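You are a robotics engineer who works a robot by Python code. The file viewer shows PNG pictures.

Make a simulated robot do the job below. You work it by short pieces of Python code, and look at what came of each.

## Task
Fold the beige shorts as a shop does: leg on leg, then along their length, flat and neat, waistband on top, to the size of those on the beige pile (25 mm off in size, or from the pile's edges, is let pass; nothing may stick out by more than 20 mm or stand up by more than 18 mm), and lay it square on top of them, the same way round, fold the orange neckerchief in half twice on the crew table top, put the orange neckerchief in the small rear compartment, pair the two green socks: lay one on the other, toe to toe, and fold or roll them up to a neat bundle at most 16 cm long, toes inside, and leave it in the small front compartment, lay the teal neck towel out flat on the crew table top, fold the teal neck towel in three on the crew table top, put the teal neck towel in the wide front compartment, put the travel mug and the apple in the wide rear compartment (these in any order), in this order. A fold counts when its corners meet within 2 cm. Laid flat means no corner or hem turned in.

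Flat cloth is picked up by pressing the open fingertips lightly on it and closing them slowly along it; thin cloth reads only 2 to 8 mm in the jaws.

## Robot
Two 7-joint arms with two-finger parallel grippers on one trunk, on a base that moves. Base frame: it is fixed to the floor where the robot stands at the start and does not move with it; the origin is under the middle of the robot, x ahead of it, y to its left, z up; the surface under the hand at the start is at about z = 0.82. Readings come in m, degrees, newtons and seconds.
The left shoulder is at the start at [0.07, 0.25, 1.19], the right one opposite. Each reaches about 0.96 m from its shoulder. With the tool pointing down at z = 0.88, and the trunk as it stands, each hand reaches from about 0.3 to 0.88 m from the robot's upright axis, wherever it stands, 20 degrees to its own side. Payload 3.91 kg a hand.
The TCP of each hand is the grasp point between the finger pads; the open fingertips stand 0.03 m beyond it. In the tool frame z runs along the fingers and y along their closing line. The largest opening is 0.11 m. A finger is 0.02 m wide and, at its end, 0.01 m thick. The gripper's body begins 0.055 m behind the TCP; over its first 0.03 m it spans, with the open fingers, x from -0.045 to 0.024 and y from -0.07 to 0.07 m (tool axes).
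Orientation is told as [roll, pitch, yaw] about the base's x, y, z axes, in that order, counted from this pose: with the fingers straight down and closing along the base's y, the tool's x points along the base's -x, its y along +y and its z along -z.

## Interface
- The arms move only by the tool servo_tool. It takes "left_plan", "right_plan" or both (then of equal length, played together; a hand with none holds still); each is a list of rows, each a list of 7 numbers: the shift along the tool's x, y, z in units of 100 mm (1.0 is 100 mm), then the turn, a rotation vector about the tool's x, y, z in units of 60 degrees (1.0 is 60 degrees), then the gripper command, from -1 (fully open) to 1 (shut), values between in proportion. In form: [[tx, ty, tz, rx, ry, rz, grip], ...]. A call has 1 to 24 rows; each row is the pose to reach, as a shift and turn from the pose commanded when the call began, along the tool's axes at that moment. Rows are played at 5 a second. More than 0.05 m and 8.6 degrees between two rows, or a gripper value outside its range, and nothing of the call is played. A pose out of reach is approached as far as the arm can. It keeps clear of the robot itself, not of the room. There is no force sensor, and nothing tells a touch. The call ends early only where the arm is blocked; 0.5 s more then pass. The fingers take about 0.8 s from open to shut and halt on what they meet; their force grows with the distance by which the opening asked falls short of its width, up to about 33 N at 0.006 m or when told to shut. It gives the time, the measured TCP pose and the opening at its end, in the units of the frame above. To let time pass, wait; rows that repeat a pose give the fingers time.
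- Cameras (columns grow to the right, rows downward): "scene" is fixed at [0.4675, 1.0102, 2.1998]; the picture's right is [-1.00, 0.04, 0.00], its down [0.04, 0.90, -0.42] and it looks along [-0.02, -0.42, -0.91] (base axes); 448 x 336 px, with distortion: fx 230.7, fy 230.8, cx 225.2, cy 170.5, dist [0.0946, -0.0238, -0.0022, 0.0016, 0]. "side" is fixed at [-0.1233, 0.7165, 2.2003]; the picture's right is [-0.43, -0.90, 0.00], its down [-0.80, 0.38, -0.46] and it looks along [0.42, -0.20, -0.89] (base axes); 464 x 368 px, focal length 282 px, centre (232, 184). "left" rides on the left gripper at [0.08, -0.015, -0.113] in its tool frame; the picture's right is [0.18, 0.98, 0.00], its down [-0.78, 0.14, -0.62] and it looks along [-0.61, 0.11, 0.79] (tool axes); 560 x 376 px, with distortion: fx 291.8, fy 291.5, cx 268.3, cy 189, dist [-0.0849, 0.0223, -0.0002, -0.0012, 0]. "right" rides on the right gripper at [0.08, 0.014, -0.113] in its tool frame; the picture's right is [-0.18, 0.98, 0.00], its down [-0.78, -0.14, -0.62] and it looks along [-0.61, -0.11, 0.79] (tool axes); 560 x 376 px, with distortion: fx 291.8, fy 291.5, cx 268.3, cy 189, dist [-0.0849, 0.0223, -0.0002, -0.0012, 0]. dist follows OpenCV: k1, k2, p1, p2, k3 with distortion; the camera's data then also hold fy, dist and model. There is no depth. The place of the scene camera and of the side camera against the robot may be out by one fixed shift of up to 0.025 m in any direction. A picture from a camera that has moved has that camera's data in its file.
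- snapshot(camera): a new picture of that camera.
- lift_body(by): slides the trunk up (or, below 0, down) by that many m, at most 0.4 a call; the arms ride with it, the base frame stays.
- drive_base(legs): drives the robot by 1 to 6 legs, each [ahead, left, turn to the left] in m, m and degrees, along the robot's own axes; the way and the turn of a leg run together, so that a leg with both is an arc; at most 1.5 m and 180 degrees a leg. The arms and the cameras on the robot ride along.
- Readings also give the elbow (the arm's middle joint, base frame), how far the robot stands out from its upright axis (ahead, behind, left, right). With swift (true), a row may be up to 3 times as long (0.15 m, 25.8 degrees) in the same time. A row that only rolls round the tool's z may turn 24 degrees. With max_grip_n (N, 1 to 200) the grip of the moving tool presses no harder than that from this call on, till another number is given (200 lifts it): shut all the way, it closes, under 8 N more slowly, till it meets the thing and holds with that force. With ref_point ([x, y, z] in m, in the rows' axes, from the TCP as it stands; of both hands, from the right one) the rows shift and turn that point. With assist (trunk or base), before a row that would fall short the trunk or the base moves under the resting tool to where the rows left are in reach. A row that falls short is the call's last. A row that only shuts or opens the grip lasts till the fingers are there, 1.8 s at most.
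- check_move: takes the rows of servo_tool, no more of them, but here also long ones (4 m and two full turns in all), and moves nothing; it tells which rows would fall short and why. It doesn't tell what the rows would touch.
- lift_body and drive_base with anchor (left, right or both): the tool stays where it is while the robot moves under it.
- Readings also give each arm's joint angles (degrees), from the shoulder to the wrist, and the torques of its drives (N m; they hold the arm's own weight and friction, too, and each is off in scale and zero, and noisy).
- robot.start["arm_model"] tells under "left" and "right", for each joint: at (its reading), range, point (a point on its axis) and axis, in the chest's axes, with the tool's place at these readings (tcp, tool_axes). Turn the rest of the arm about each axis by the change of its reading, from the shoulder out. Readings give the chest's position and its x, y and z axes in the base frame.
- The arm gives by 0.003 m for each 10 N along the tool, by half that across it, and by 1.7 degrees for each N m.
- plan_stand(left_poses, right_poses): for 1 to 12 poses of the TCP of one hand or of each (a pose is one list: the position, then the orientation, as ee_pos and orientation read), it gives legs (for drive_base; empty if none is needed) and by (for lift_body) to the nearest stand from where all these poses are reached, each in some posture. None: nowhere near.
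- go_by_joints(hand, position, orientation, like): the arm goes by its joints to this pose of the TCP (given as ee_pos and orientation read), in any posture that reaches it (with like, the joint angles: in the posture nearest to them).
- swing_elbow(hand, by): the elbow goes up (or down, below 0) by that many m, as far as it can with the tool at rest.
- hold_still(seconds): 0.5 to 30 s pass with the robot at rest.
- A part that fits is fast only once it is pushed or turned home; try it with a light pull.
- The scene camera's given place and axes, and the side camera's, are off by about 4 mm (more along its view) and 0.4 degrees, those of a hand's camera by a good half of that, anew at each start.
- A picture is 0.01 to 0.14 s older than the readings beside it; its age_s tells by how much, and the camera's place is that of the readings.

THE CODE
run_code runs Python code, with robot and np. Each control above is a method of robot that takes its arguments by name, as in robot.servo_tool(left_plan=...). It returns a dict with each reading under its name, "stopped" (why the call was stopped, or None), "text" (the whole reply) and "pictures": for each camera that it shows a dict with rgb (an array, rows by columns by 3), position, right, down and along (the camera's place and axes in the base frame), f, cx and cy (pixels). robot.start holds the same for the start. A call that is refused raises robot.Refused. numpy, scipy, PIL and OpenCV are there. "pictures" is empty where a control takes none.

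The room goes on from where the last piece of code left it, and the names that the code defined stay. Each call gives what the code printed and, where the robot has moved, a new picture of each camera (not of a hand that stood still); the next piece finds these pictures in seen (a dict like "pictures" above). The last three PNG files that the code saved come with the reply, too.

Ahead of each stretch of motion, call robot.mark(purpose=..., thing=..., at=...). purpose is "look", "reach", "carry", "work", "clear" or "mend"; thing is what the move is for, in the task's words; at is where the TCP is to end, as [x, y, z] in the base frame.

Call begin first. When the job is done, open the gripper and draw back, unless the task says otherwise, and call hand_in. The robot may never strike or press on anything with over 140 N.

Request:
begin()

```text
The code runs in /workdir/runs/start0.
clock: 0.0
left_ee_pos: [0.4542, 0.4751, 1.121]
left_orientation: [0.0, 0.2, 0.0]
left_gripper_width: 0.1099
left_joint angles: [58.3, 78.1, -34.2, 113.0, 93.8, -115.0, 32.7]
left_joint torques: [11.36, 10.97, 8.91, -0.63, 0.04, -0.08, -0.01]
left_elbow: [0.1595, 0.636, 1.1548]
right_ee_pos: [0.4722, -0.4119, 1.1299]
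right_orientation: [0.0, 0.0, 0.0]
right_gripper_width: 0.1101
right_joint angles: [78.4, 72.4, -54.9, 114.6, -82.9, 113.1, -137.4]
right_joint torques: [14.4, 3.79, 8.61, -0.23, -0.04, 0.0, 0.02]
right_elbow: [0.2067, -0.6274, 1.1746]
trunk travel left (down, up): [-0.625, 0.315]
robot x, y, heading: [0.0024, -0.0011, -0.1]
stands out: [0.53, 0.29, 0.717, 0.706]
chest position: [0.0038, 0.0004, 1.1897]
chest axes: [[1.0, 0.0, -0.0027], [0.0, 1.0, -0.0002], [0.0027, 0.0002, 1.0]]
at 0 s; pictures: scene, right, left, side
```

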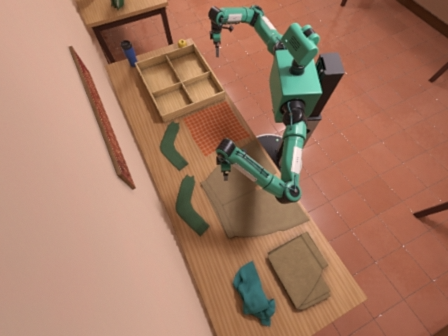

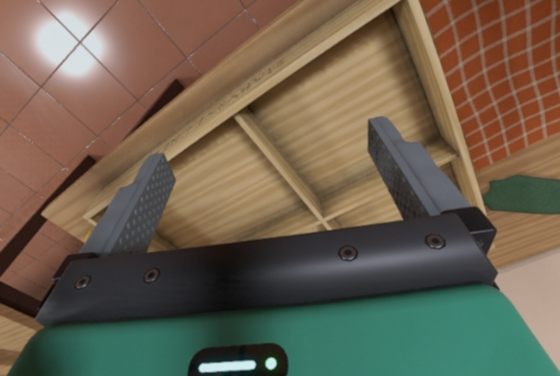

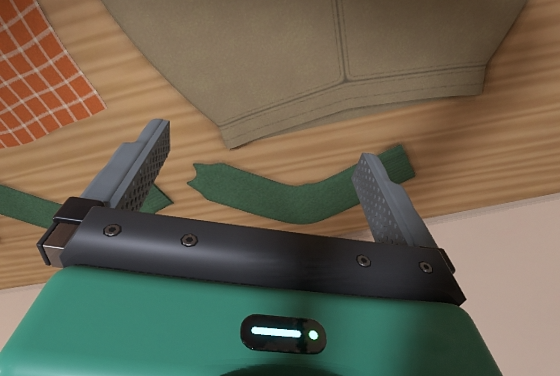

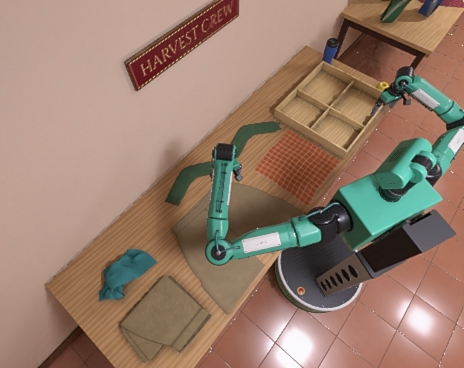

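```python
import numpy as np, cv2, json
from PIL import Image
S=robot.start
print(S.keys())
for k,v in S['pictures'].items():
    print(k,{a:(b if a!='rgb' else b.shape) for a,b in v.items()})
print(S['arm_model'])
print(S['text'])
def up(p,name,s=3,box=None):
    im=p['rgb'] if isinstance(p,dict) else p
    if box: im=im[box[1]:box[3],box[0]:box[2]]
    Image.fromarray(im).resize((im.shape[1]*s,im.shape[0]*s),Image.BICUBIC).save(name)
up(S['pictures']['scene'],'a.png',3)
up(S['pictures']['side'],'b.png',3)
```

```text
dict_keys(['stopped', 'text', 'clock', 'left_ee_pos', 'left_orientation', 'left_gripper_width', 'left_joint angles', 'left_joint torques', 'left_elbow', 'right_ee_pos', 'right_orientation', 'right_gripper_width', 'right_joint angles', 'right_joint torques', 'right_elbow', 'trunk travel left (down, up)', 'robot x, y, heading', 'stands out', 'chest position', 'chest axes', 'pictures', 'arm_model'])
scene {'position': array([0.4675, 1.0102, 2.1998]), 'right': array([-0.999,  0.044,  0.   ]), 'down': array([ 0.0398,  0.9044, -0.4249]), 'along': array([-0.0187, -0.4245, -0.9052]), 'f': 230.7, 'cx': 225.2, 'cy': 170.5, 'fy': 230.8, 'dist': array([ 0.0946, -0.0238, -0.0022,  0.0016,  0.    ]), 'model': 'radial', 'age_s': 0.125, 'rgb': (336, 448, 3)}
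right {'position': array([ 0.3928, -0.3974,  1.2439]), 'right': array([1.795e-01, 9.838e-01, 7.000e-04]), 'down': array([ 0.7777, -0.1423,  0.6124]), 'along': array([ 0.6025, -0.1093, -0.7905]), 'f': 291.8, 'cx': 268.3, 'cy': 189.0, 'fy': 291.5, 'dist': array([-0.0849,  0.0223, -0.0002, -0.0012,  0.    ]), 'model': 'radial', 'age_s': 0.046, 'rgb': (376, 560, 3)}
left {'position': array([0.374 , 0.4588, 1.2338]), 'right': array([-1.786e-01,  9.839e-01,  1.000e-04]), 'down': array([0.7759, 0.1408, 0.615 ]), 'along': array([ 0.6052,  0.1099, -0.7885]), 'f': 291.8, 'cx': 268.3, 'cy': 189.0, 'fy': 291.5, 'dist': array([-0.0849,  0.0223, -0.0002, -0.0012,  0.    ]), 'model': 'radial', 'age_s': 0.031, 'rgb': (376, 560, 3)}
side {'position': array([-0.1233,  0.7165,  2.2003]), 'right': array([-0.4274, -0.9041,  0.    ]), 'down': array([-0.8006,  0.3785, -0.4646]), 'along': array([ 0.42  , -0.1986, -0.8855]), 'f': 281.6, 'cx': 232.0, 'cy': 184.0, 'age_s': 0.105, 'rgb': (368, 464, 3)}
{'left': {'at': [58.26, 78.06, -34.17, 112.98, 93.84, -115.02, 32.67], 'range': [[-66.0, 170.0], [-23.0, 147.0], [-147.0, 147.0], [2.0, 144.0], [-164.0, 164.0], [-115.0, 115.0], [-172.0, 172.0]], 'point': [[0.0667, 0.1742, 0.0005], [0.0667, 0.2498, 0.0006], [0.0879, 0.3672, -0.0124], [0.1553, 0.6388, -0.0344], [0.2557, 0.598, 0.0173], [0.4471, 0.475, 0.1246], [0.4474, 0.475, 0.0696]], 'axis': [[0.0, -1.0, -0.0002], [0.5237, -0.0001, 0.8519], [-0.1763, -0.9784, 0.1082], [0.3955, -0.1711, -0.9024], [-0.761, 0.4891, -0.4262], [-0.5396, -0.8419, -0.0027], [-0.0045, -0.0003, 1.0]], 'slides': [False, False, False, False, False, False, False], 'tcp': [0.448, 0.475, -0.0654], 'tool_axes': [[-1.0, -0.0003, -0.0045], [-0.0003, 1.0, 0.0003], [0.0045, 0.0003, -1.0]]}, 'right': {'at': [78.39, 72.43, -54.92, 114.63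, -82.92, 113.14, -137.4], 'range': [[-66.0, 170.0], [-23.0, 147.0], [-147.0, 147.0], [2.0, 144.0], [-164.0, 164.0], [-115.0, 115.0], [-172.0, 172.0]], 'point': [[0.0667, -0.1746, 0.0005], [0.0667, -0.2502, 0.0005], [0.1022, -0.3646, -0.0067], [0.2026, -0.6266, -0.0154], [0.2953, -0.5683, 0.0338], [0.4653, -0.4118, 0.1336], [0.4655, -0.4118, 0.0786]], 'axis': [[0.0, -1.0, -0.0002], [-0.1986, 0.0002, -0.9801], [0.2958, -0.9534, -0.0601], [-0.3746, -0.1736, 0.9108], [0.6755, 0.6217, 0.3964], [-0.6764, 0.7365, -0.0025], [0.0044, 0.0006, -1.0]], 'slides': [False, False, False, False, False, False, False], 'tcp': [0.4661, -0.4117, -0.0564], 'tool_axes': [[-1.0, 0.0007, -0.0044], [0.0007, 1.0, 0.0006], [0.0044, 0.0006, -1.0]]}}
clock: 0.0
left_ee_pos: [0.4542, 0.4751, 1.121]
left_orientation: [0.0, 0.2, 0.0]
left_gripper_width: 0.1099
left_joint angles: [58.3, 78.1, -34.2, 113.0, 93.8, -115.0, 32.7]
left_joint torques: [11.36, 10.97, 8.91, -0.63, 0.04, -0.08, -0.01]
left_elbow: [0.1595, 0.636, 1.1548]
right_ee_pos: [0.4722, -0.4119, 1.1299]
right_orientation: [0.0, 0.0, 0.0]
right_gripper_width: 0.1101
right_joint angles: [78.4, 72.4, -54.9, 114.6, -82.9, 113.1, -137.4]
right_joint torques: [14.4, 3.79, 8.61, -0.23, -0.04, 0.0, 0.02]
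right_elbow: [0.2067, -0.6274, 1.1746]
trunk travel left (down, up): [-0.625, 0.315]
robot x, y, heading: [0.0024, -0.0011, -0.1]
stands out: [0.53, 0.29, 0.717, 0.706]
chest position: [0.0038, 0.0004, 1.1897]
chest axes: [[1.0, 0.0, -0.0027], [0.0, 1.0, -0.0002], [0.0027, 0.0002, 1.0]]
at 0 s; pictures: a.png, b.png
```

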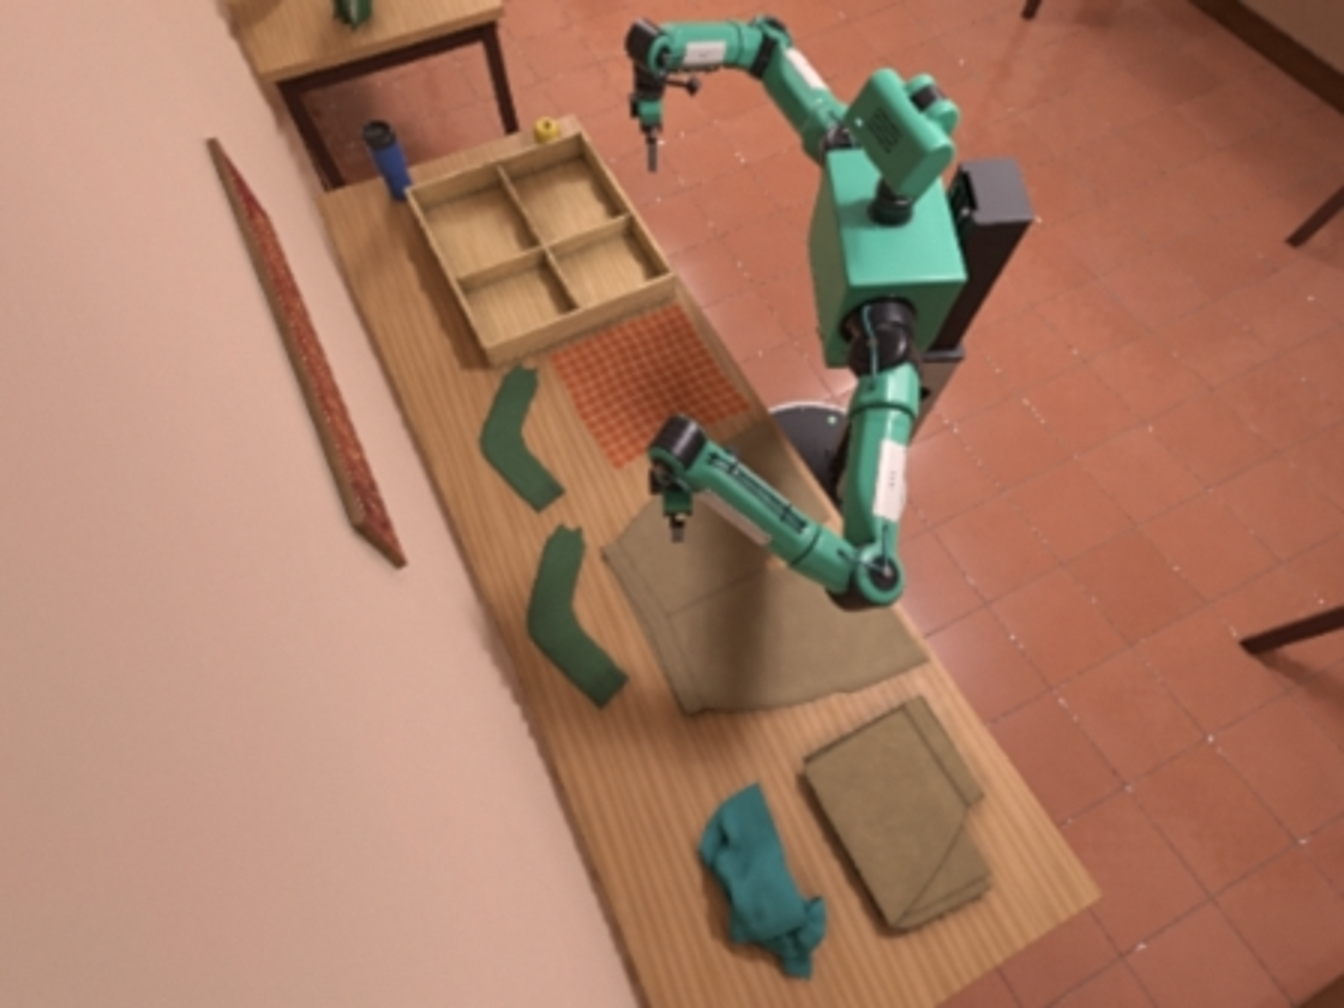

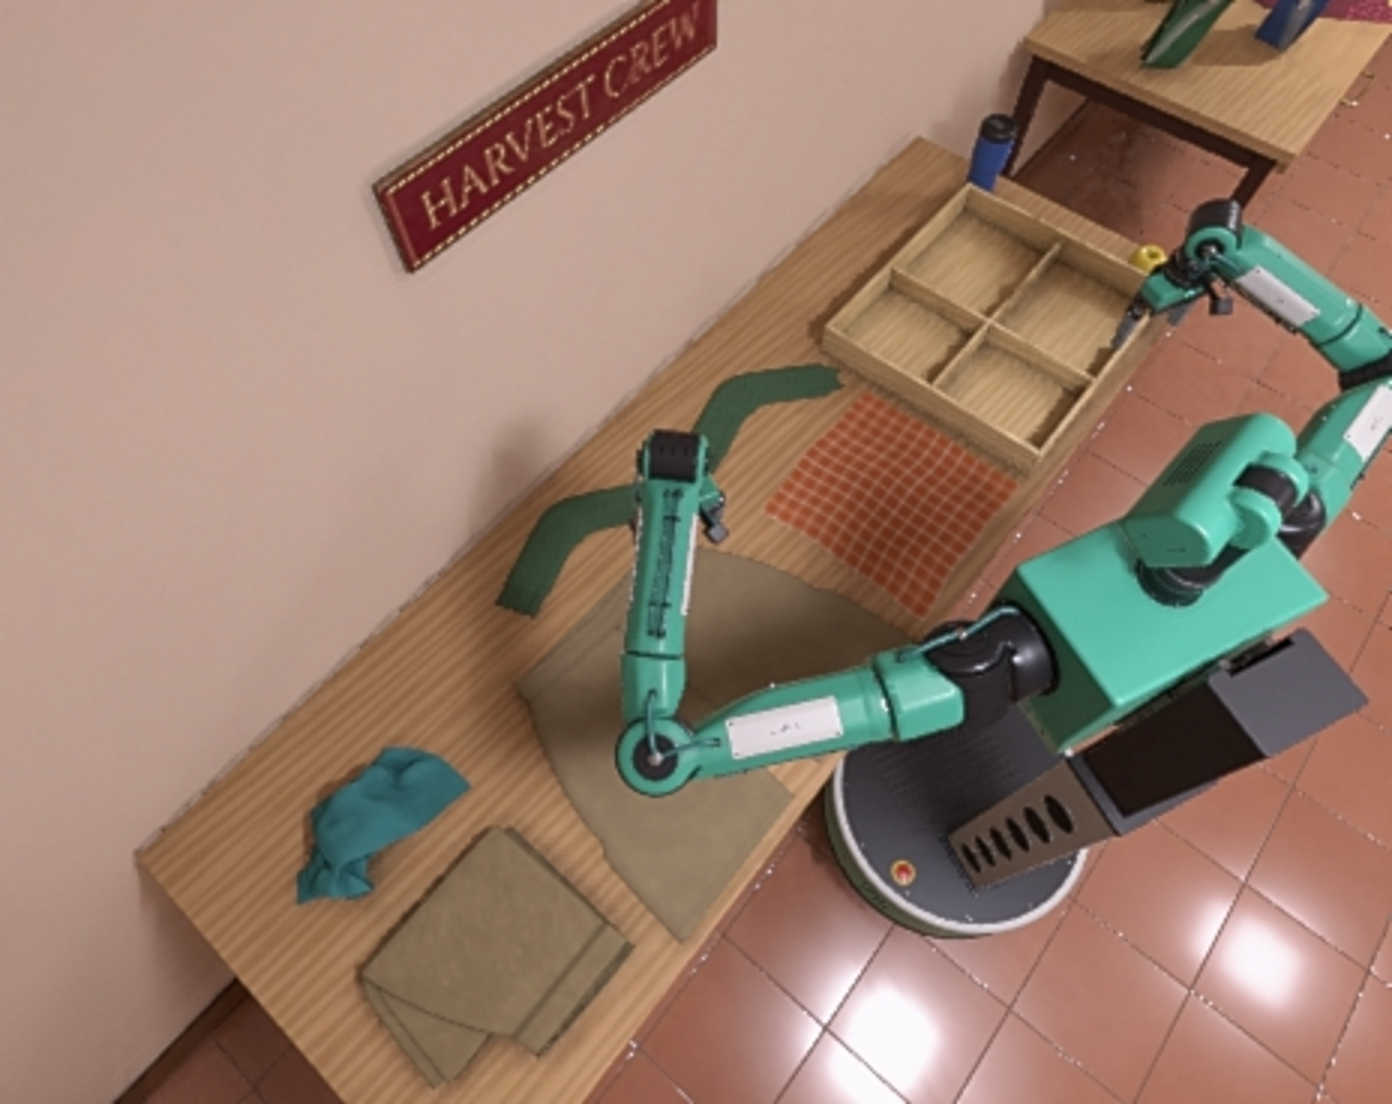

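```python
from scipy.spatial.transform import Rotation as Rot, Slerp
OFF={'scene':np.zeros(3),'side':np.zeros(3)}
def camof(p,name=None):
    c=dict(p)
    if name in OFF: c['position']=np.array(p['position'])+OFF[name]
    return c
def KD(c):
    K=np.array([[c['f'],0,c['cx']],[0,c.get('fy',c['f']),c['cy']],[0,0,1.]])
    D=np.array(c.get('dist',np.zeros(5)),float)
    return K,D
def Rm(c): return np.array([c['right'],c['down'],c['along']],float)
def proj(c,P):
    P=np.asarray(P,float); sh=P.shape[:-1]
    q=(P.reshape(-1,3)-c['position'])@Rm(c).T
    K,D=KD(c)
    z=np.maximum(q[:,2],1e-6)
    x=q[:,0]/z;y=q[:,1]/z
    r2=x*x+y*y
    rad=1+D[0]*r2+D[1]*r2**2+D[4]*r2**3
    xd=x*rad+2*D[2]*x*y+D[3]*(r2+2*x*x); yd=y*rad+D[2]*(r2+2*y*y)+2*D[3]*x*y
    u=K[0,0]*xd+K[0,2]; v=K[1,1]*yd+K[1,2]
    bad=(q[:,2]<=0)|(r2>2.5)
    u[bad]=-1e4;v[bad]=-1e4
    return np.stack([u,v],-1).reshape(sh+(2,))
def ray(c,uv):
    K,D=KD(c)
    n=cv2.undistortPointsIter(np.array(uv,float).reshape(-1,1,2),K,D,None,None,(3,50,1e-9)).reshape(-1,2)
    d=np.c_[n,np.ones(len(n))]@Rm(c)
    return d/np.linalg.norm(d,axis=1,keepdims=True)
def hit(c,uv,z=0.82):
    d=ray(c,uv); t=(z-c['position'][2])/d[:,2]
    return np.squeeze(c['position']+d*t[:,None])
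def tri(obs):
    A=np.zeros((3,3));b=np.zeros(3)
    for c,uv in obs:
        d=ray(c,uv)[0];M=np.eye(3)-np.outer(d,d);A+=M;b+=M@c['position']
    P=np.linalg.solve(A,b)
    return P,[float(np.linalg.norm(np.cross(P-c['position'],ray(c,uv)[0]))) for c,uv in obs]
sc=S['pictures']['scene'];sd=S['pictures']['side']
def px3(p): return ((np.array(p,float)+0.5)/3-0.5)
np.set_printoptions(precision=4,suppress=True,linewidth=160)
for n,a,b in [('tbl far right',(322,195),(920,135)),('neck1',(551,355),(865,392)),('neck2',(617,467),(764,511)),('neck3',(676,303),(1020,481)),('neck4',(751,411),(921,618)),('shorts wb',(690,713),(518,685)),('leg',(929,659),(682,941)),('pile',(918,697),(634,945)),('pile2',(804,762),(497,826)),('sock',(602,708),(497,603)),('tray',(487,349),(826,325)),('tray2',(408,188),(968,185)),('tray3',(674,273),(1036,455))]:
    print(n,tri([(sc,px3(a)),(sd,px3(b))]),hit(sc,px3(a)),hit(sd,px3(b)))
print('front edge',hit(sc,[px3((1101,895)),px3((575,116)),px3((935,1005))]),hit(sd,[px3((137,853)),px3((345,1100)),px3((570,1100))]))
```

```text
tbl far right (array([ 1.3226, -0.5683,  0.8556]), [0.0029755773891841733, 0.0029755773891838454]) [ 1.3476 -0.6146  0.82  ] [ 1.3574 -0.5983  0.82  ]
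neck1 (array([ 0.7248, -0.0689,  0.8199]), [0.004834108852978282, 0.004834108852978008]) [ 0.7271 -0.0746  0.82  ] [ 0.7212 -0.0638  0.82  ]
neck2 (array([0.567 , 0.2447, 0.8107]), [0.006318553453728907, 0.006318553453728997]) [0.5692 0.2433 0.82  ] [0.5584 0.2538 0.82  ]
neck3 (array([ 0.414 , -0.2372,  0.8029]), [0.0010915602320390504, 0.0010915602320392666]) [ 0.415  -0.2232  0.82  ] [ 0.4067 -0.2243  0.82  ]
neck4 (array([0.2493, 0.0944, 0.8   ]), [0.00014781294945687736, 0.00014781294945664383]) [0.2525 0.1073 0.82  ] [0.2439 0.1034 0.82  ]
shorts wb (array([0.432 , 0.7913, 0.8204]), [0.0003143388121813744, 0.0003143388121812509]) [0.4321 0.7909 0.82  ] [0.432  0.7916 0.82  ]
leg (array([-0.0472,  0.7045,  0.814 ]), [0.0011605166149041017, 0.0011605166149040989]) [-0.0445  0.7048  0.82  ] [-0.0481  0.7056  0.82  ]
pile (array([-0.0197,  0.7725,  0.7886]), [0.0011547815844702395, 0.001154781584470235]) [-0.0084  0.7767  0.82  ] [-0.0225  0.7722  0.82  ]
pile2 (array([0.2251, 0.893 , 0.8358]), [0.005636599369869871, 0.00563659936987002]) [0.2249 0.8866 0.82  ] [0.2265 0.9001 0.82  ]
sock (array([0.6024, 0.7728, 0.8039]), [0.0017882456001312773, 0.0017882456001312552]) [0.6016 0.774  0.82  ] [0.593  0.7737 0.82  ]
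tray (array([ 0.8616, -0.0409,  0.8896]), [0.0006879501507232205, 0.0006879501507229381]) [ 0.8829 -0.0976  0.82  ] [ 0.9132 -0.0803  0.82  ]
tray2 (array([ 1.0829, -0.5329,  0.902 ]), [0.0056745561361100354, 0.005674556136109619]) [ 1.1258 -0.6393  0.82  ] [ 1.153 -0.604  0.82 ]
tray3 (array([ 0.4166, -0.2411,  0.8946]), [0.006321132846609128, 0.006321132846609184]) [ 0.4159 -0.3213  0.82  ] [ 0.4433 -0.2882  0.82  ]
front edge [[-0.2419  1.1063  0.82  ]
 [ 0.6778 -0.9125  0.82  ]
 [ 0.0664  1.2498  0.82  ]] [[ 0.4273  1.4196  0.82  ]
 [-0.0306  1.2089  0.82  ]
 [-0.163   0.9287  0.82  ]]
at 0 s; pictures: none, as the robot has not moved
```

```python
TH=np.radians(24.5)
U=np.array([np.cos(TH),np.sin(TH),0]);V=np.array([-np.sin(TH),np.cos(TH),0]);Z=np.array([0,0,1.])
def W(u,v,z): return u*U+v*V+z*Z
def T(P): 
    P=np.asarray(P,float); return np.stack([P@U,P@V,P@Z],-1)
def ortho(c,u0,u1,v0,v1,z=0.82,res=0.001,grid=0.05,name=None,marks=(),gain=1.0):
    # picture: up = +u, left = +v
    us=np.arange(u1,u0,-res);vs=np.arange(v1,v0,-res)
    P=us[:,None,None]*U+vs[None,:,None]*V+z*Z
    uv=proj(c,P).astype(np.float32)
    im=cv2.remap(c['rgb'],uv[...,0],uv[...,1],cv2.INTER_CUBIC)
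    if gain!=1: im=np.clip(im*float(gain),0,255).astype(np.uint8)
    im=np.ascontiguousarray(im)
    if grid:
        ov=im.copy()
        for u in np.arange(np.ceil(u0/grid-1e-6)*grid,u1,grid):
            r=int(round((u1-u)/res)); cv2.line(ov,(0,r),(im.shape[1],r),(255,255,255),1)
        for v in np.arange(np.ceil(v0/grid-1e-6)*grid,v1,grid):
            r=int(round((v1-v)/res)); cv2.line(ov,(r,0),(r,im.shape[0]),(255,255,255),1)
        im=cv2.addWeighted(ov,0.25,im,0.75,0)
        for u in np.arange(np.ceil(u0/grid-1e-6)*grid,u1,grid):
            r=int(round((u1-u)/res)); cv2.putText(im,'%.2f'%u,(0,r-2),0,0.4,(255,255,0),1)
        for v in np.arange(np.ceil(v0/grid-1e-6)*grid,v1,grid):
            r=int(round((v1-v)/res)); cv2.putText(im,'%.2f'%v,(r-14,10),0,0.4,(255,255,0),1)
    for m in marks:
        cv2.drawMarker(im,(int(round((v1-m[1])/res)),int(round((u1-m[0])/res))),(255,0,0),cv2.MARKER_CROSS,10,1)
    if name: Image.fromarray(im).save(name)
    return im
ortho(sc,0.15,1.1,-1.2,1.2,res=0.0015,grid=0.1,name='a.png');
ortho(sd,0.15,1.1,-1.2,1.2,res=0.0015,grid=0.1,name='b.png');
ortho(S['pictures']['left'],0.15,1.1,-0.4,0.8,res=0.001,grid=0.05,name='c.png');
```

```text
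at 0 s; pictures: a.png, b.png, c.png
```

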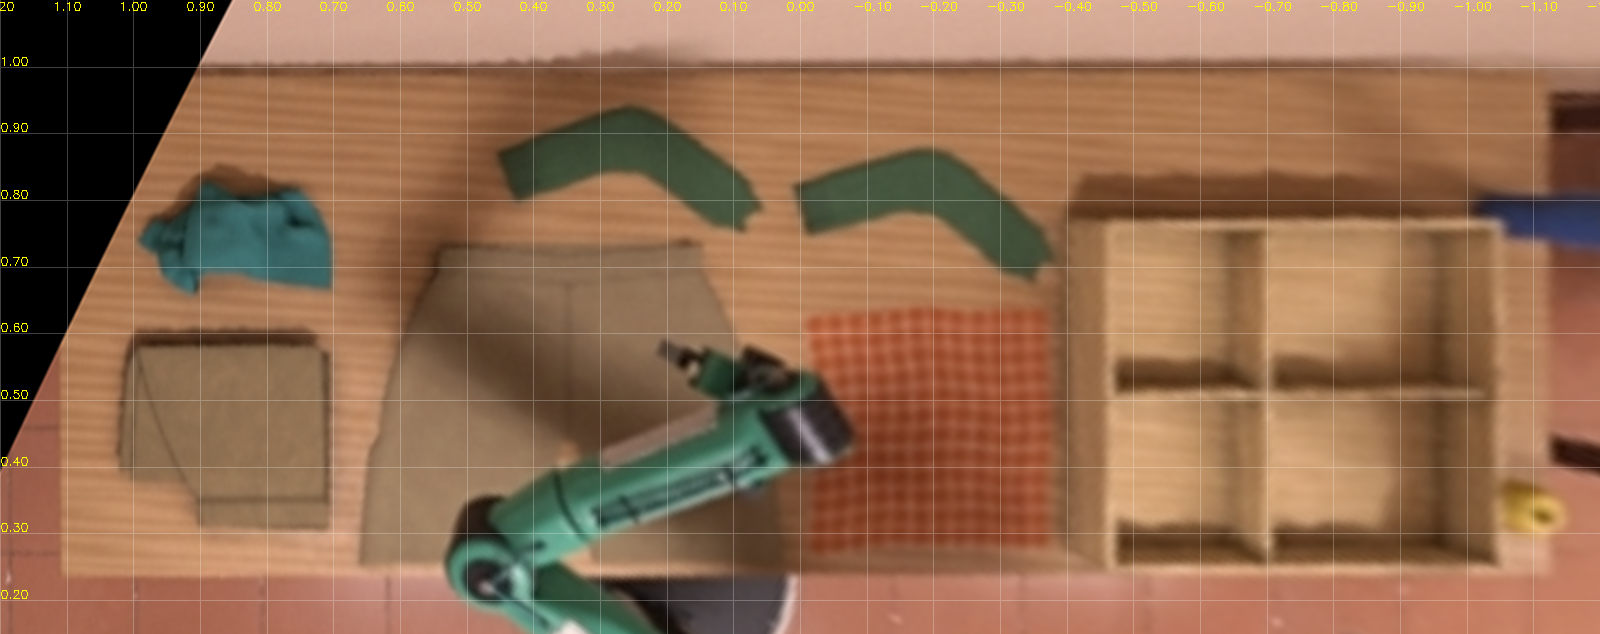

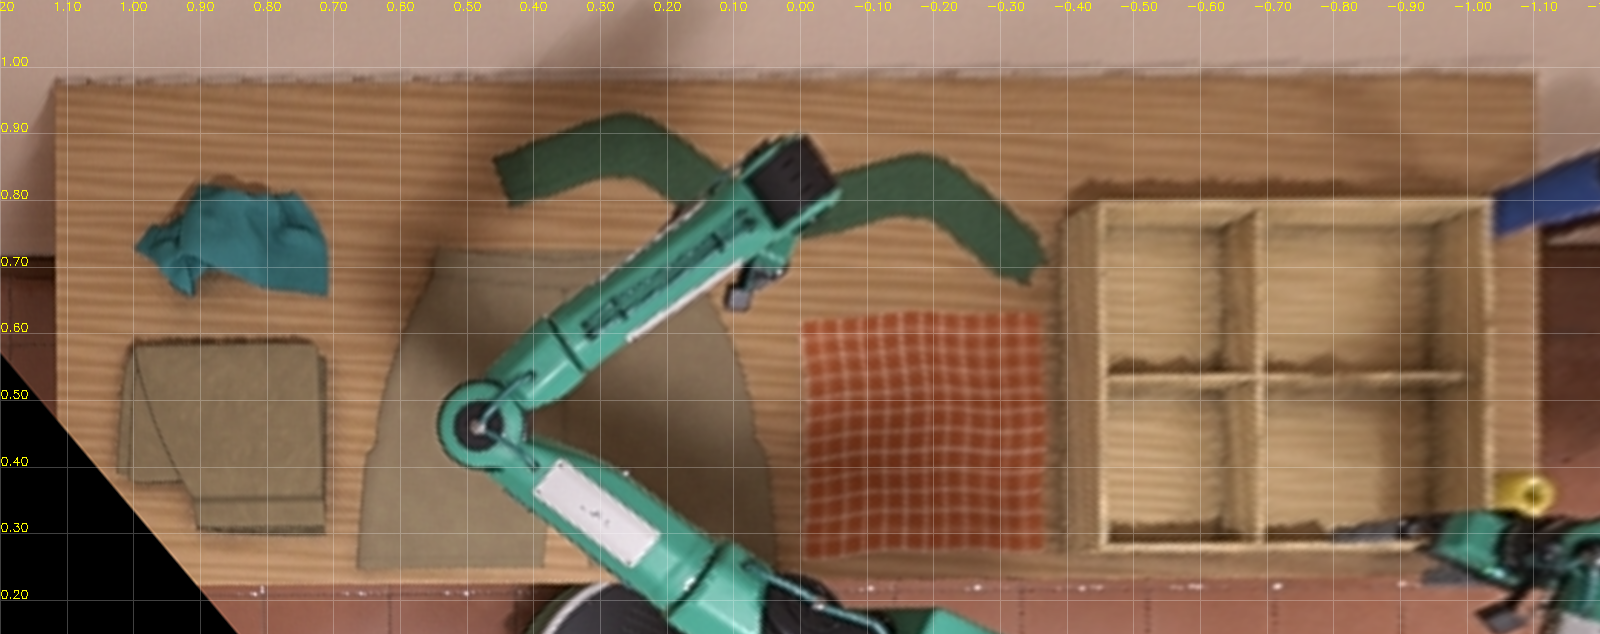

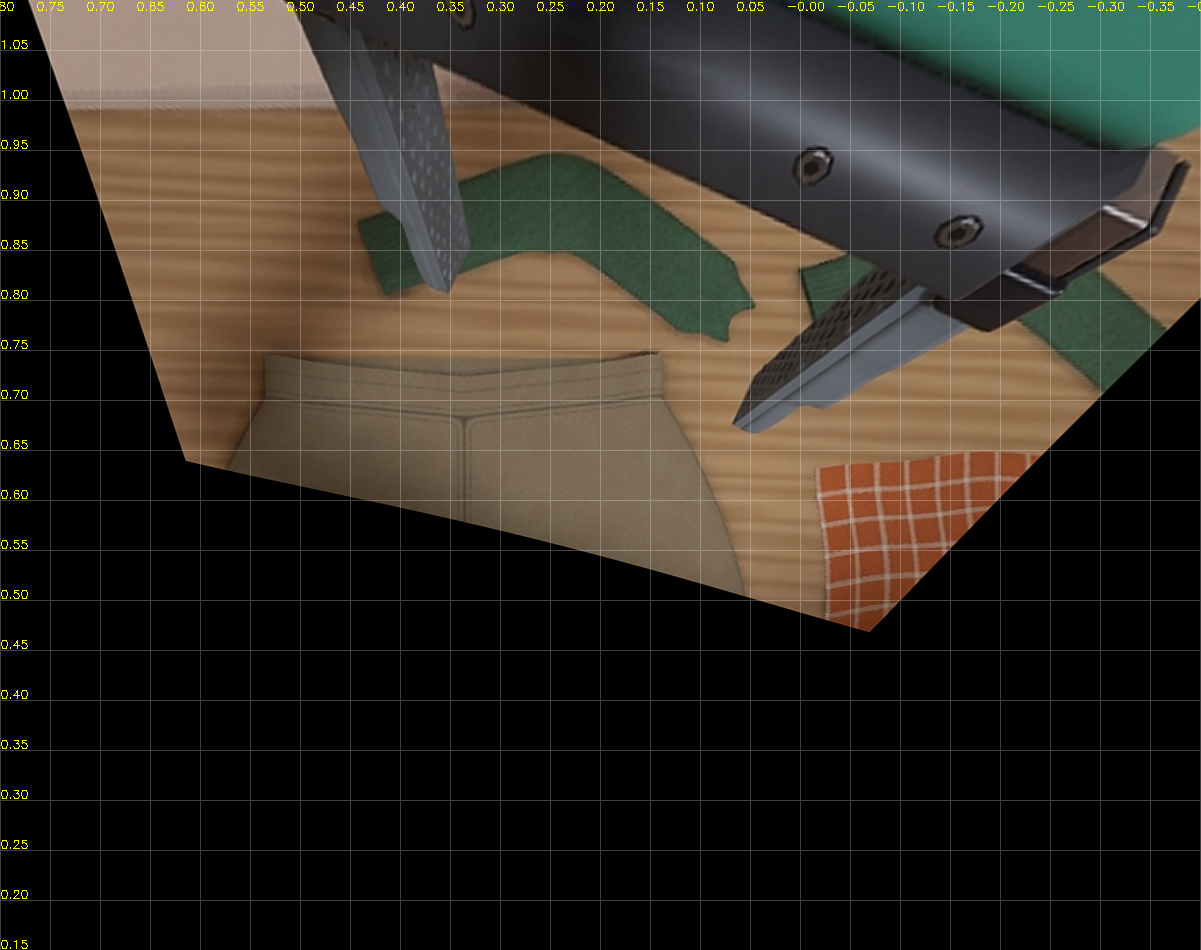

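```python
r=robot.snapshot(camera='side'); print(r.keys(), r['pictures'].keys())
print(np.abs(r['pictures']['side']['rgb'].astype(float)-sd['rgb']).mean())
def snap(cam,n=4):
    ps=[robot.snapshot(camera=cam)['pictures'][cam] for i in range(n)]
    c=camof(ps[-1],cam); c['rgb']=np.mean([p['rgb'] for p in ps],0).round().astype(np.uint8); return c
sd=snap('side',8);sc=snap('scene',8)
up(sd,'a.png',8,(90,235,230,368))
up(sc,'b.png',8,(220,220,350,336))
a=ortho(sc,0.25,0.9,0.65,1.1,z=0.84,res=0.0007);b=ortho(sd,0.25,0.9,0.65,1.1,z=0.84,res=0.0007)
Image.fromarray(np.hstack([a,b])).save('c.png')
```

```text
dict_keys(['stopped', 'text', 'taken', 'pictures']) dict_keys(['side'])
0.7991160669665167
at 0 s; pictures: a.png, b.png, c.png
```

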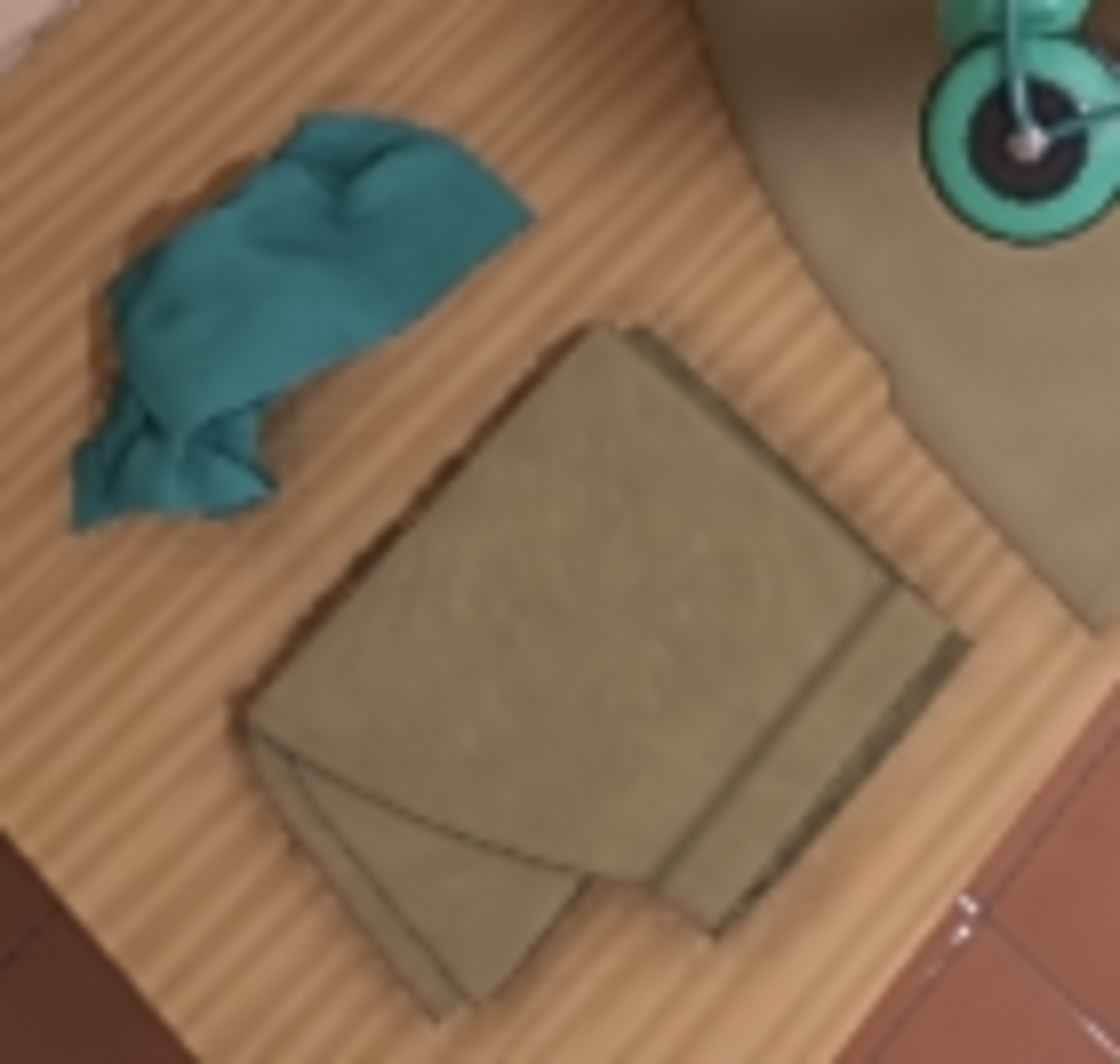

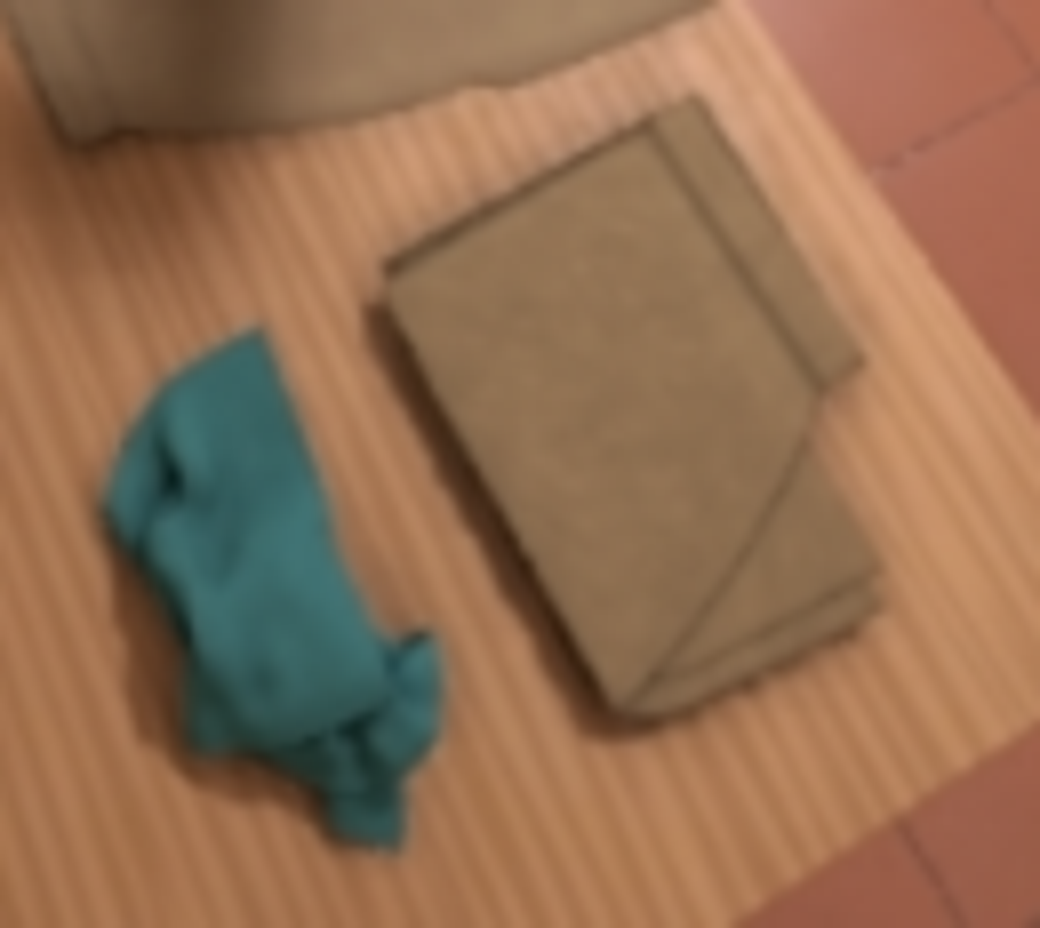

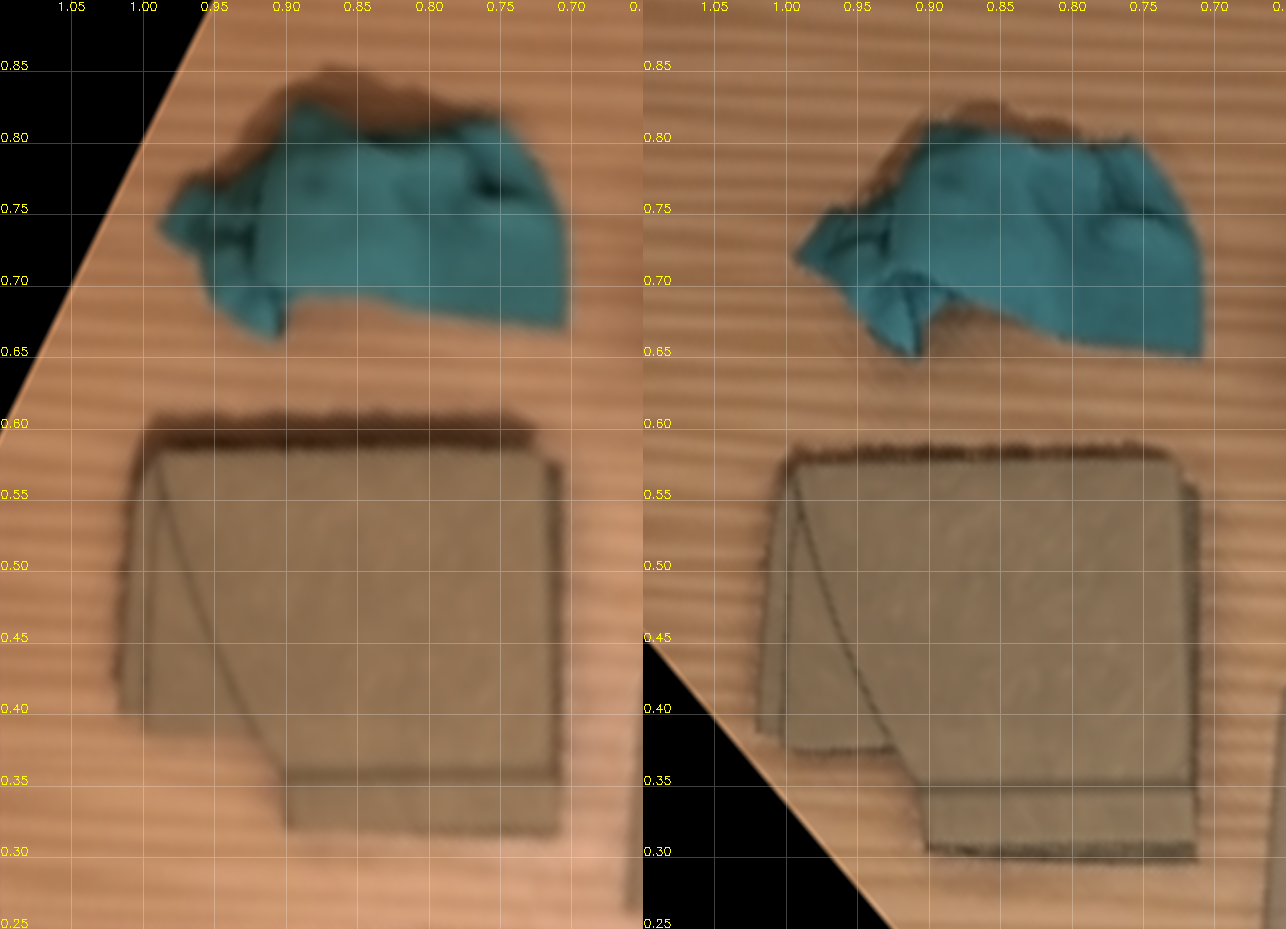

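```python
from scipy.optimize import least_squares
AM=S['arm_model']
R0=np.diag([-1.,1,-1])
def ori2R(o): return Rot.from_euler('xyz',o,degrees=True).as_matrix()@R0
def R2ori(R): return Rot.from_matrix(R@R0).as_euler('xyz',degrees=True)
def rod(a,t):
    K=np.array([[0,-a[2],a[1]],[a[2],0,-a[0]],[-a[1],a[0],0]]);return np.eye(3)+np.sin(t)*K+(1-np.cos(t))*K@K
MD={h:dict(at=np.array(AM[h]['at']),rg=np.array(AM[h]['range']),pt=np.array(AM[h]['point']),ax=np.array([np.array(a)/np.linalg.norm(a) for a in AM[h]['axis']]),tcp=np.array(AM[h]['tcp']),R=np.array(AM[h]['tool_axes']).T) for h in ('left','right')}
def fk(h,q):
    m=MD[h];R=np.eye(3);t=np.zeros(3);pts=[];axs=[]
    for i in range(7):
        pts.append(R@m['pt'][i]+t);axs.append(R@m['ax'][i])
        Ri=rod(m['ax'][i],np.radians(q[i]-m['at'][i]))
        t=R@(m['pt'][i]-Ri@m['pt'][i])+t;R=R@Ri
    return R@m['tcp']+t,R@m['R'],np.array(pts),np.array(axs)
for h in MD:
    p=MD[h]['pt'];print(h,np.linalg.norm(p[3]-p[1]),np.linalg.norm(p[5]-p[3]),np.linalg.norm(MD[h]['tcp']-p[5]))
    print(fk(h,np.zeros(7)+[0,0,0,2,0,0,0])[:3])
for n,a,b in [('chest top FL',(845,282),(1017,571)),('chest top BL',(966,279),(1121,707)),('chest bot FL',(828,365),(1003,650))]:
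    print(n,tri([(sc,px3(a)),(sd,px3(b))]))
up(S['pictures']['right'],'a.png',2);up(S['pictures']['left'],'b.png',2)
up(sd,'c.png',6,(260,20,440,170))
```

```text
left 0.40049464415894503 0.37048438563588615 0.19000213156699058
(array([ 0.0892,  0.2497, -0.9597]), array([[-0.9993, -0.0002,  0.0378],
       [-0.0002,  1.    ,  0.    ],
       [-0.0378,  0.    , -0.9993]]), array([[ 0.0667,  0.1742,  0.0005],
       [ 0.0668,  0.2498,  0.0006],
       [ 0.0671,  0.2498, -0.1194],
       [ 0.0879,  0.2498, -0.3994],
       [ 0.0724,  0.2497, -0.5184],
       [ 0.082 ,  0.2498, -0.7698],
       [ 0.0841,  0.2498, -0.8248]]))
right 0.40049791510069066 0.3706094035504226 0.1900017105186161
(array([ 0.0889, -0.2501, -0.9599]), array([[-0.9993,  0.0002,  0.0377],
       [ 0.0002,  1.    ,  0.    ],
       [-0.0377,  0.    , -0.9993]]), array([[ 0.0667, -0.1746,  0.0005],
       [ 0.0667, -0.2502,  0.0005],
       [ 0.0671, -0.2502, -0.1195],
       [ 0.0878, -0.2501, -0.3995],
       [ 0.0722, -0.2501, -0.5185],
       [ 0.0817, -0.2501, -0.77  ],
       [ 0.0838, -0.2501, -0.825 ]]))
chest top FL (array([0.1341, 0.1484, 1.2593]), [0.007449005217525906, 0.007449005217526132])
chest top BL (array([-0.0658,  0.1551,  1.2676]), [0.0005391359311675694, 0.0005391359311676379])
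chest bot FL (array([0.1014, 0.0891, 0.968 ]), [0.005804736607487799, 0.005804736607488057])
at 0 s; pictures: a.png, b.png, c.png
```

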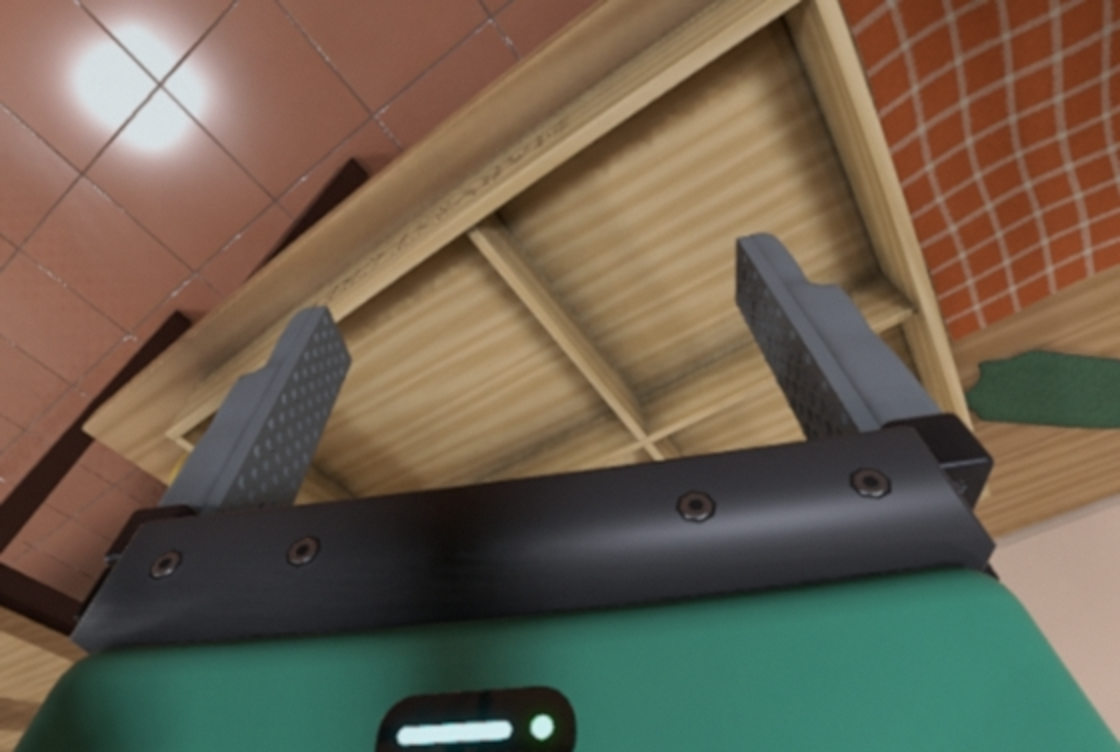

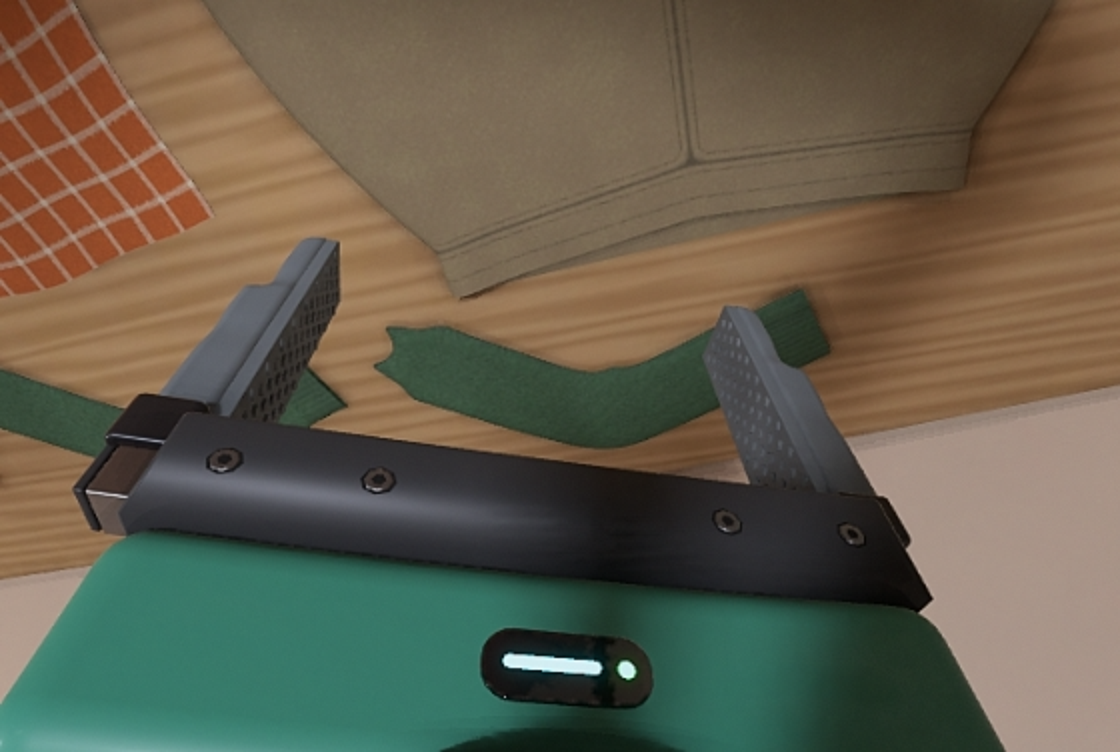

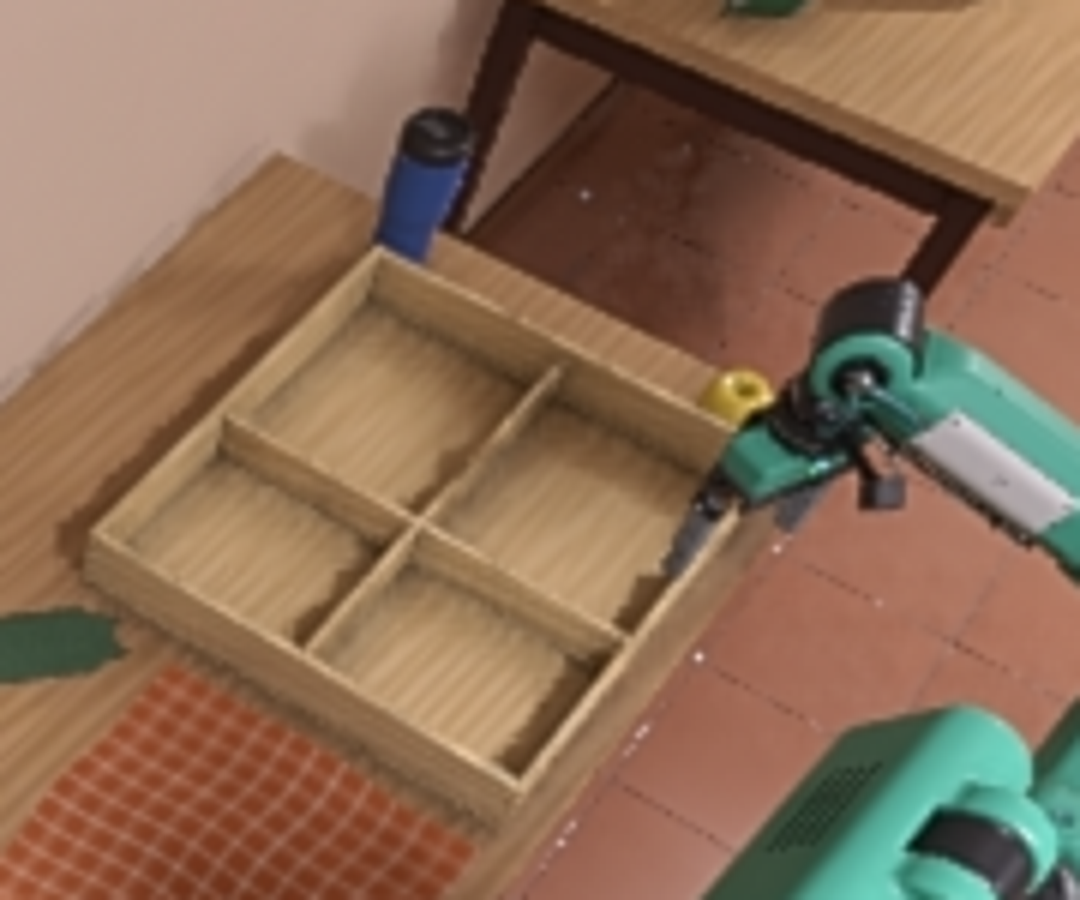

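```python
def Rz(d): return Rot.from_euler('z',d,degrees=True).as_matrix()
RT=Rz(24.5)
def TR(yaw=0,tu=0,tv=0):
    # tool rotation in base axes: yaw in table frame, then fingers lean by tu towards +u and tv towards +v
    return RT@Rot.from_rotvec(np.radians([tv,-tu,0])).as_matrix()@Rz(yaw)@R0
def ik(h,p,R,q0,it=60,qpref=None):
    m=MD[h];q=np.array(q0,float);lo=m['rg'][:,0]+2;hi=m['rg'][:,1]-2
    for k in range(it):
        x,Rq,pts,axs=fk(h,q)
        e=np.r_[p-x,0.3*Rot.from_matrix(R@Rq.T).as_rotvec()]
        if np.linalg.norm(e)<3e-4 and k>3: break
        J=np.r_[np.cross(axs,x-pts).T,0.3*axs.T]
        w=np.ones(7)
        for _ in range(2):
            Jw=J*w
            Jp=Jw.T@np.linalg.inv(Jw@Jw.T+1e-4*np.eye(6))
            dq=Jp@e
            if qpref is not None and k<it//2: dq+=w*((np.eye(7)-Jp@Jw)@(0.15*np.radians(qpref-q)))
            w=np.where(((q<=lo+1e-6)&(dq<0))|((q>=hi-1e-6)&(dq>0)),0,w)
        dq=np.degrees(dq);dq*=min(1,20/max(1e-9,np.abs(dq).max()))
        q=np.clip(q+dq,lo,hi)
    x,Rq,pts,axs=fk(h,q)
    return q,np.linalg.norm(np.r_[p-x,0.3*Rot.from_matrix(R@Rq.T).as_rotvec()])
def spheres(h,q):
    x,R,pts,axs=fk(h,q);o=[]
    for a,b,r in [(pts[1],pts[3],0.06),(pts[3],pts[5],0.052),(pts[5],x-R[:,2]*0.11,0.045)]:
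        for t in np.linspace(0,1,7): o.append(np.r_[a+(b-a)*t,r])
    for l,r in [((-0.01,0.04,-0.085),0.036),((-0.01,-0.04,-0.085),0.036),((0.085,0,-0.125),0.028),((0,0,-0.03),0.025),((0,0,0.015),0.018)]:
        o.append(np.r_[x+R@np.array(l),r])
    return np.array(o)
def evalstand(st,paths,q0=None,verbose=False):
    u0,v0,psi,zc=st;Rb=Rz(24.5+psi);pb=W(u0,v0,zc)
    qs={h:(MD[h]['at'].copy() if q0 is None else np.array(q0[h],float)) for h in paths};err=0;dmin=9;dch=9;mar=999
    for i in range(len(next(iter(paths.values())))):
        sp={}
        for h in paths:
            p,R=paths[h][i][:2]
            qs[h],e=ik(h,Rb.T@(p-pb),Rb.T@R,qs[h],it=40);err=max(err,e);sp[h]=spheres(h,qs[h])
            d=np.linalg.norm(np.maximum(np.abs(sp[h][7:,:3]-[0.03,0,-0.05])-[0.11,0.16,0.2],0),axis=1)-sp[h][7:,3];dch=min(dch,d.min())
            mar=min(mar,(qs[h]-MD[h]['rg'][:,0]).min(),(MD[h]['rg'][:,1]-qs[h]).min())
            if verbose: print(i,h,qs[h].round(0),round(e,4))
        if len(sp)==2:
            a,b=sp['left'],sp['right'];d=(np.linalg.norm(a[:,None,:3]-b[None,:,:3],axis=2)-a[:,None,3]-b[None,:,3]).min();dmin=min(dmin,d)
    return round(err,4),round(dmin,3),round(dch,3),round(mar,0)
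def foldpath(u,r,vc=0.337,yaw=0,tilt=45,n=7,k=0.7):
    out=[]
    for t in np.linspace(0,1,n):
        a=np.pi*t;R=TR(yaw,0,-tilt*t)
        tip=W(u,vc-r*np.cos(a),0.825+k*r*np.sin(a)+0.01*t)
        out.append((tip-0.03*R[:,2],R))
    return out
import itertools,time
t0=time.time();res=[]
for far in ('left','right'):
    near='right' if far=='left' else 'left'
    for u0,v0,psi,zc in itertools.product([-0.06,0.0],[0.15,0.25,0.35,0.45],[0,20,40],[1.2,1.3]):
        if far=='left': psi=-psi
        r=evalstand((u0,v0,psi,zc),{far:foldpath(0.72,0.185),near:foldpath(0.285,0.29)})
        if r[0]<0.02: print(far,u0,v0,psi,zc,r)
print(time.time()-t0)
```

```text
10.750318765640259
at 0 s; pictures: none, as the robot has not moved
```

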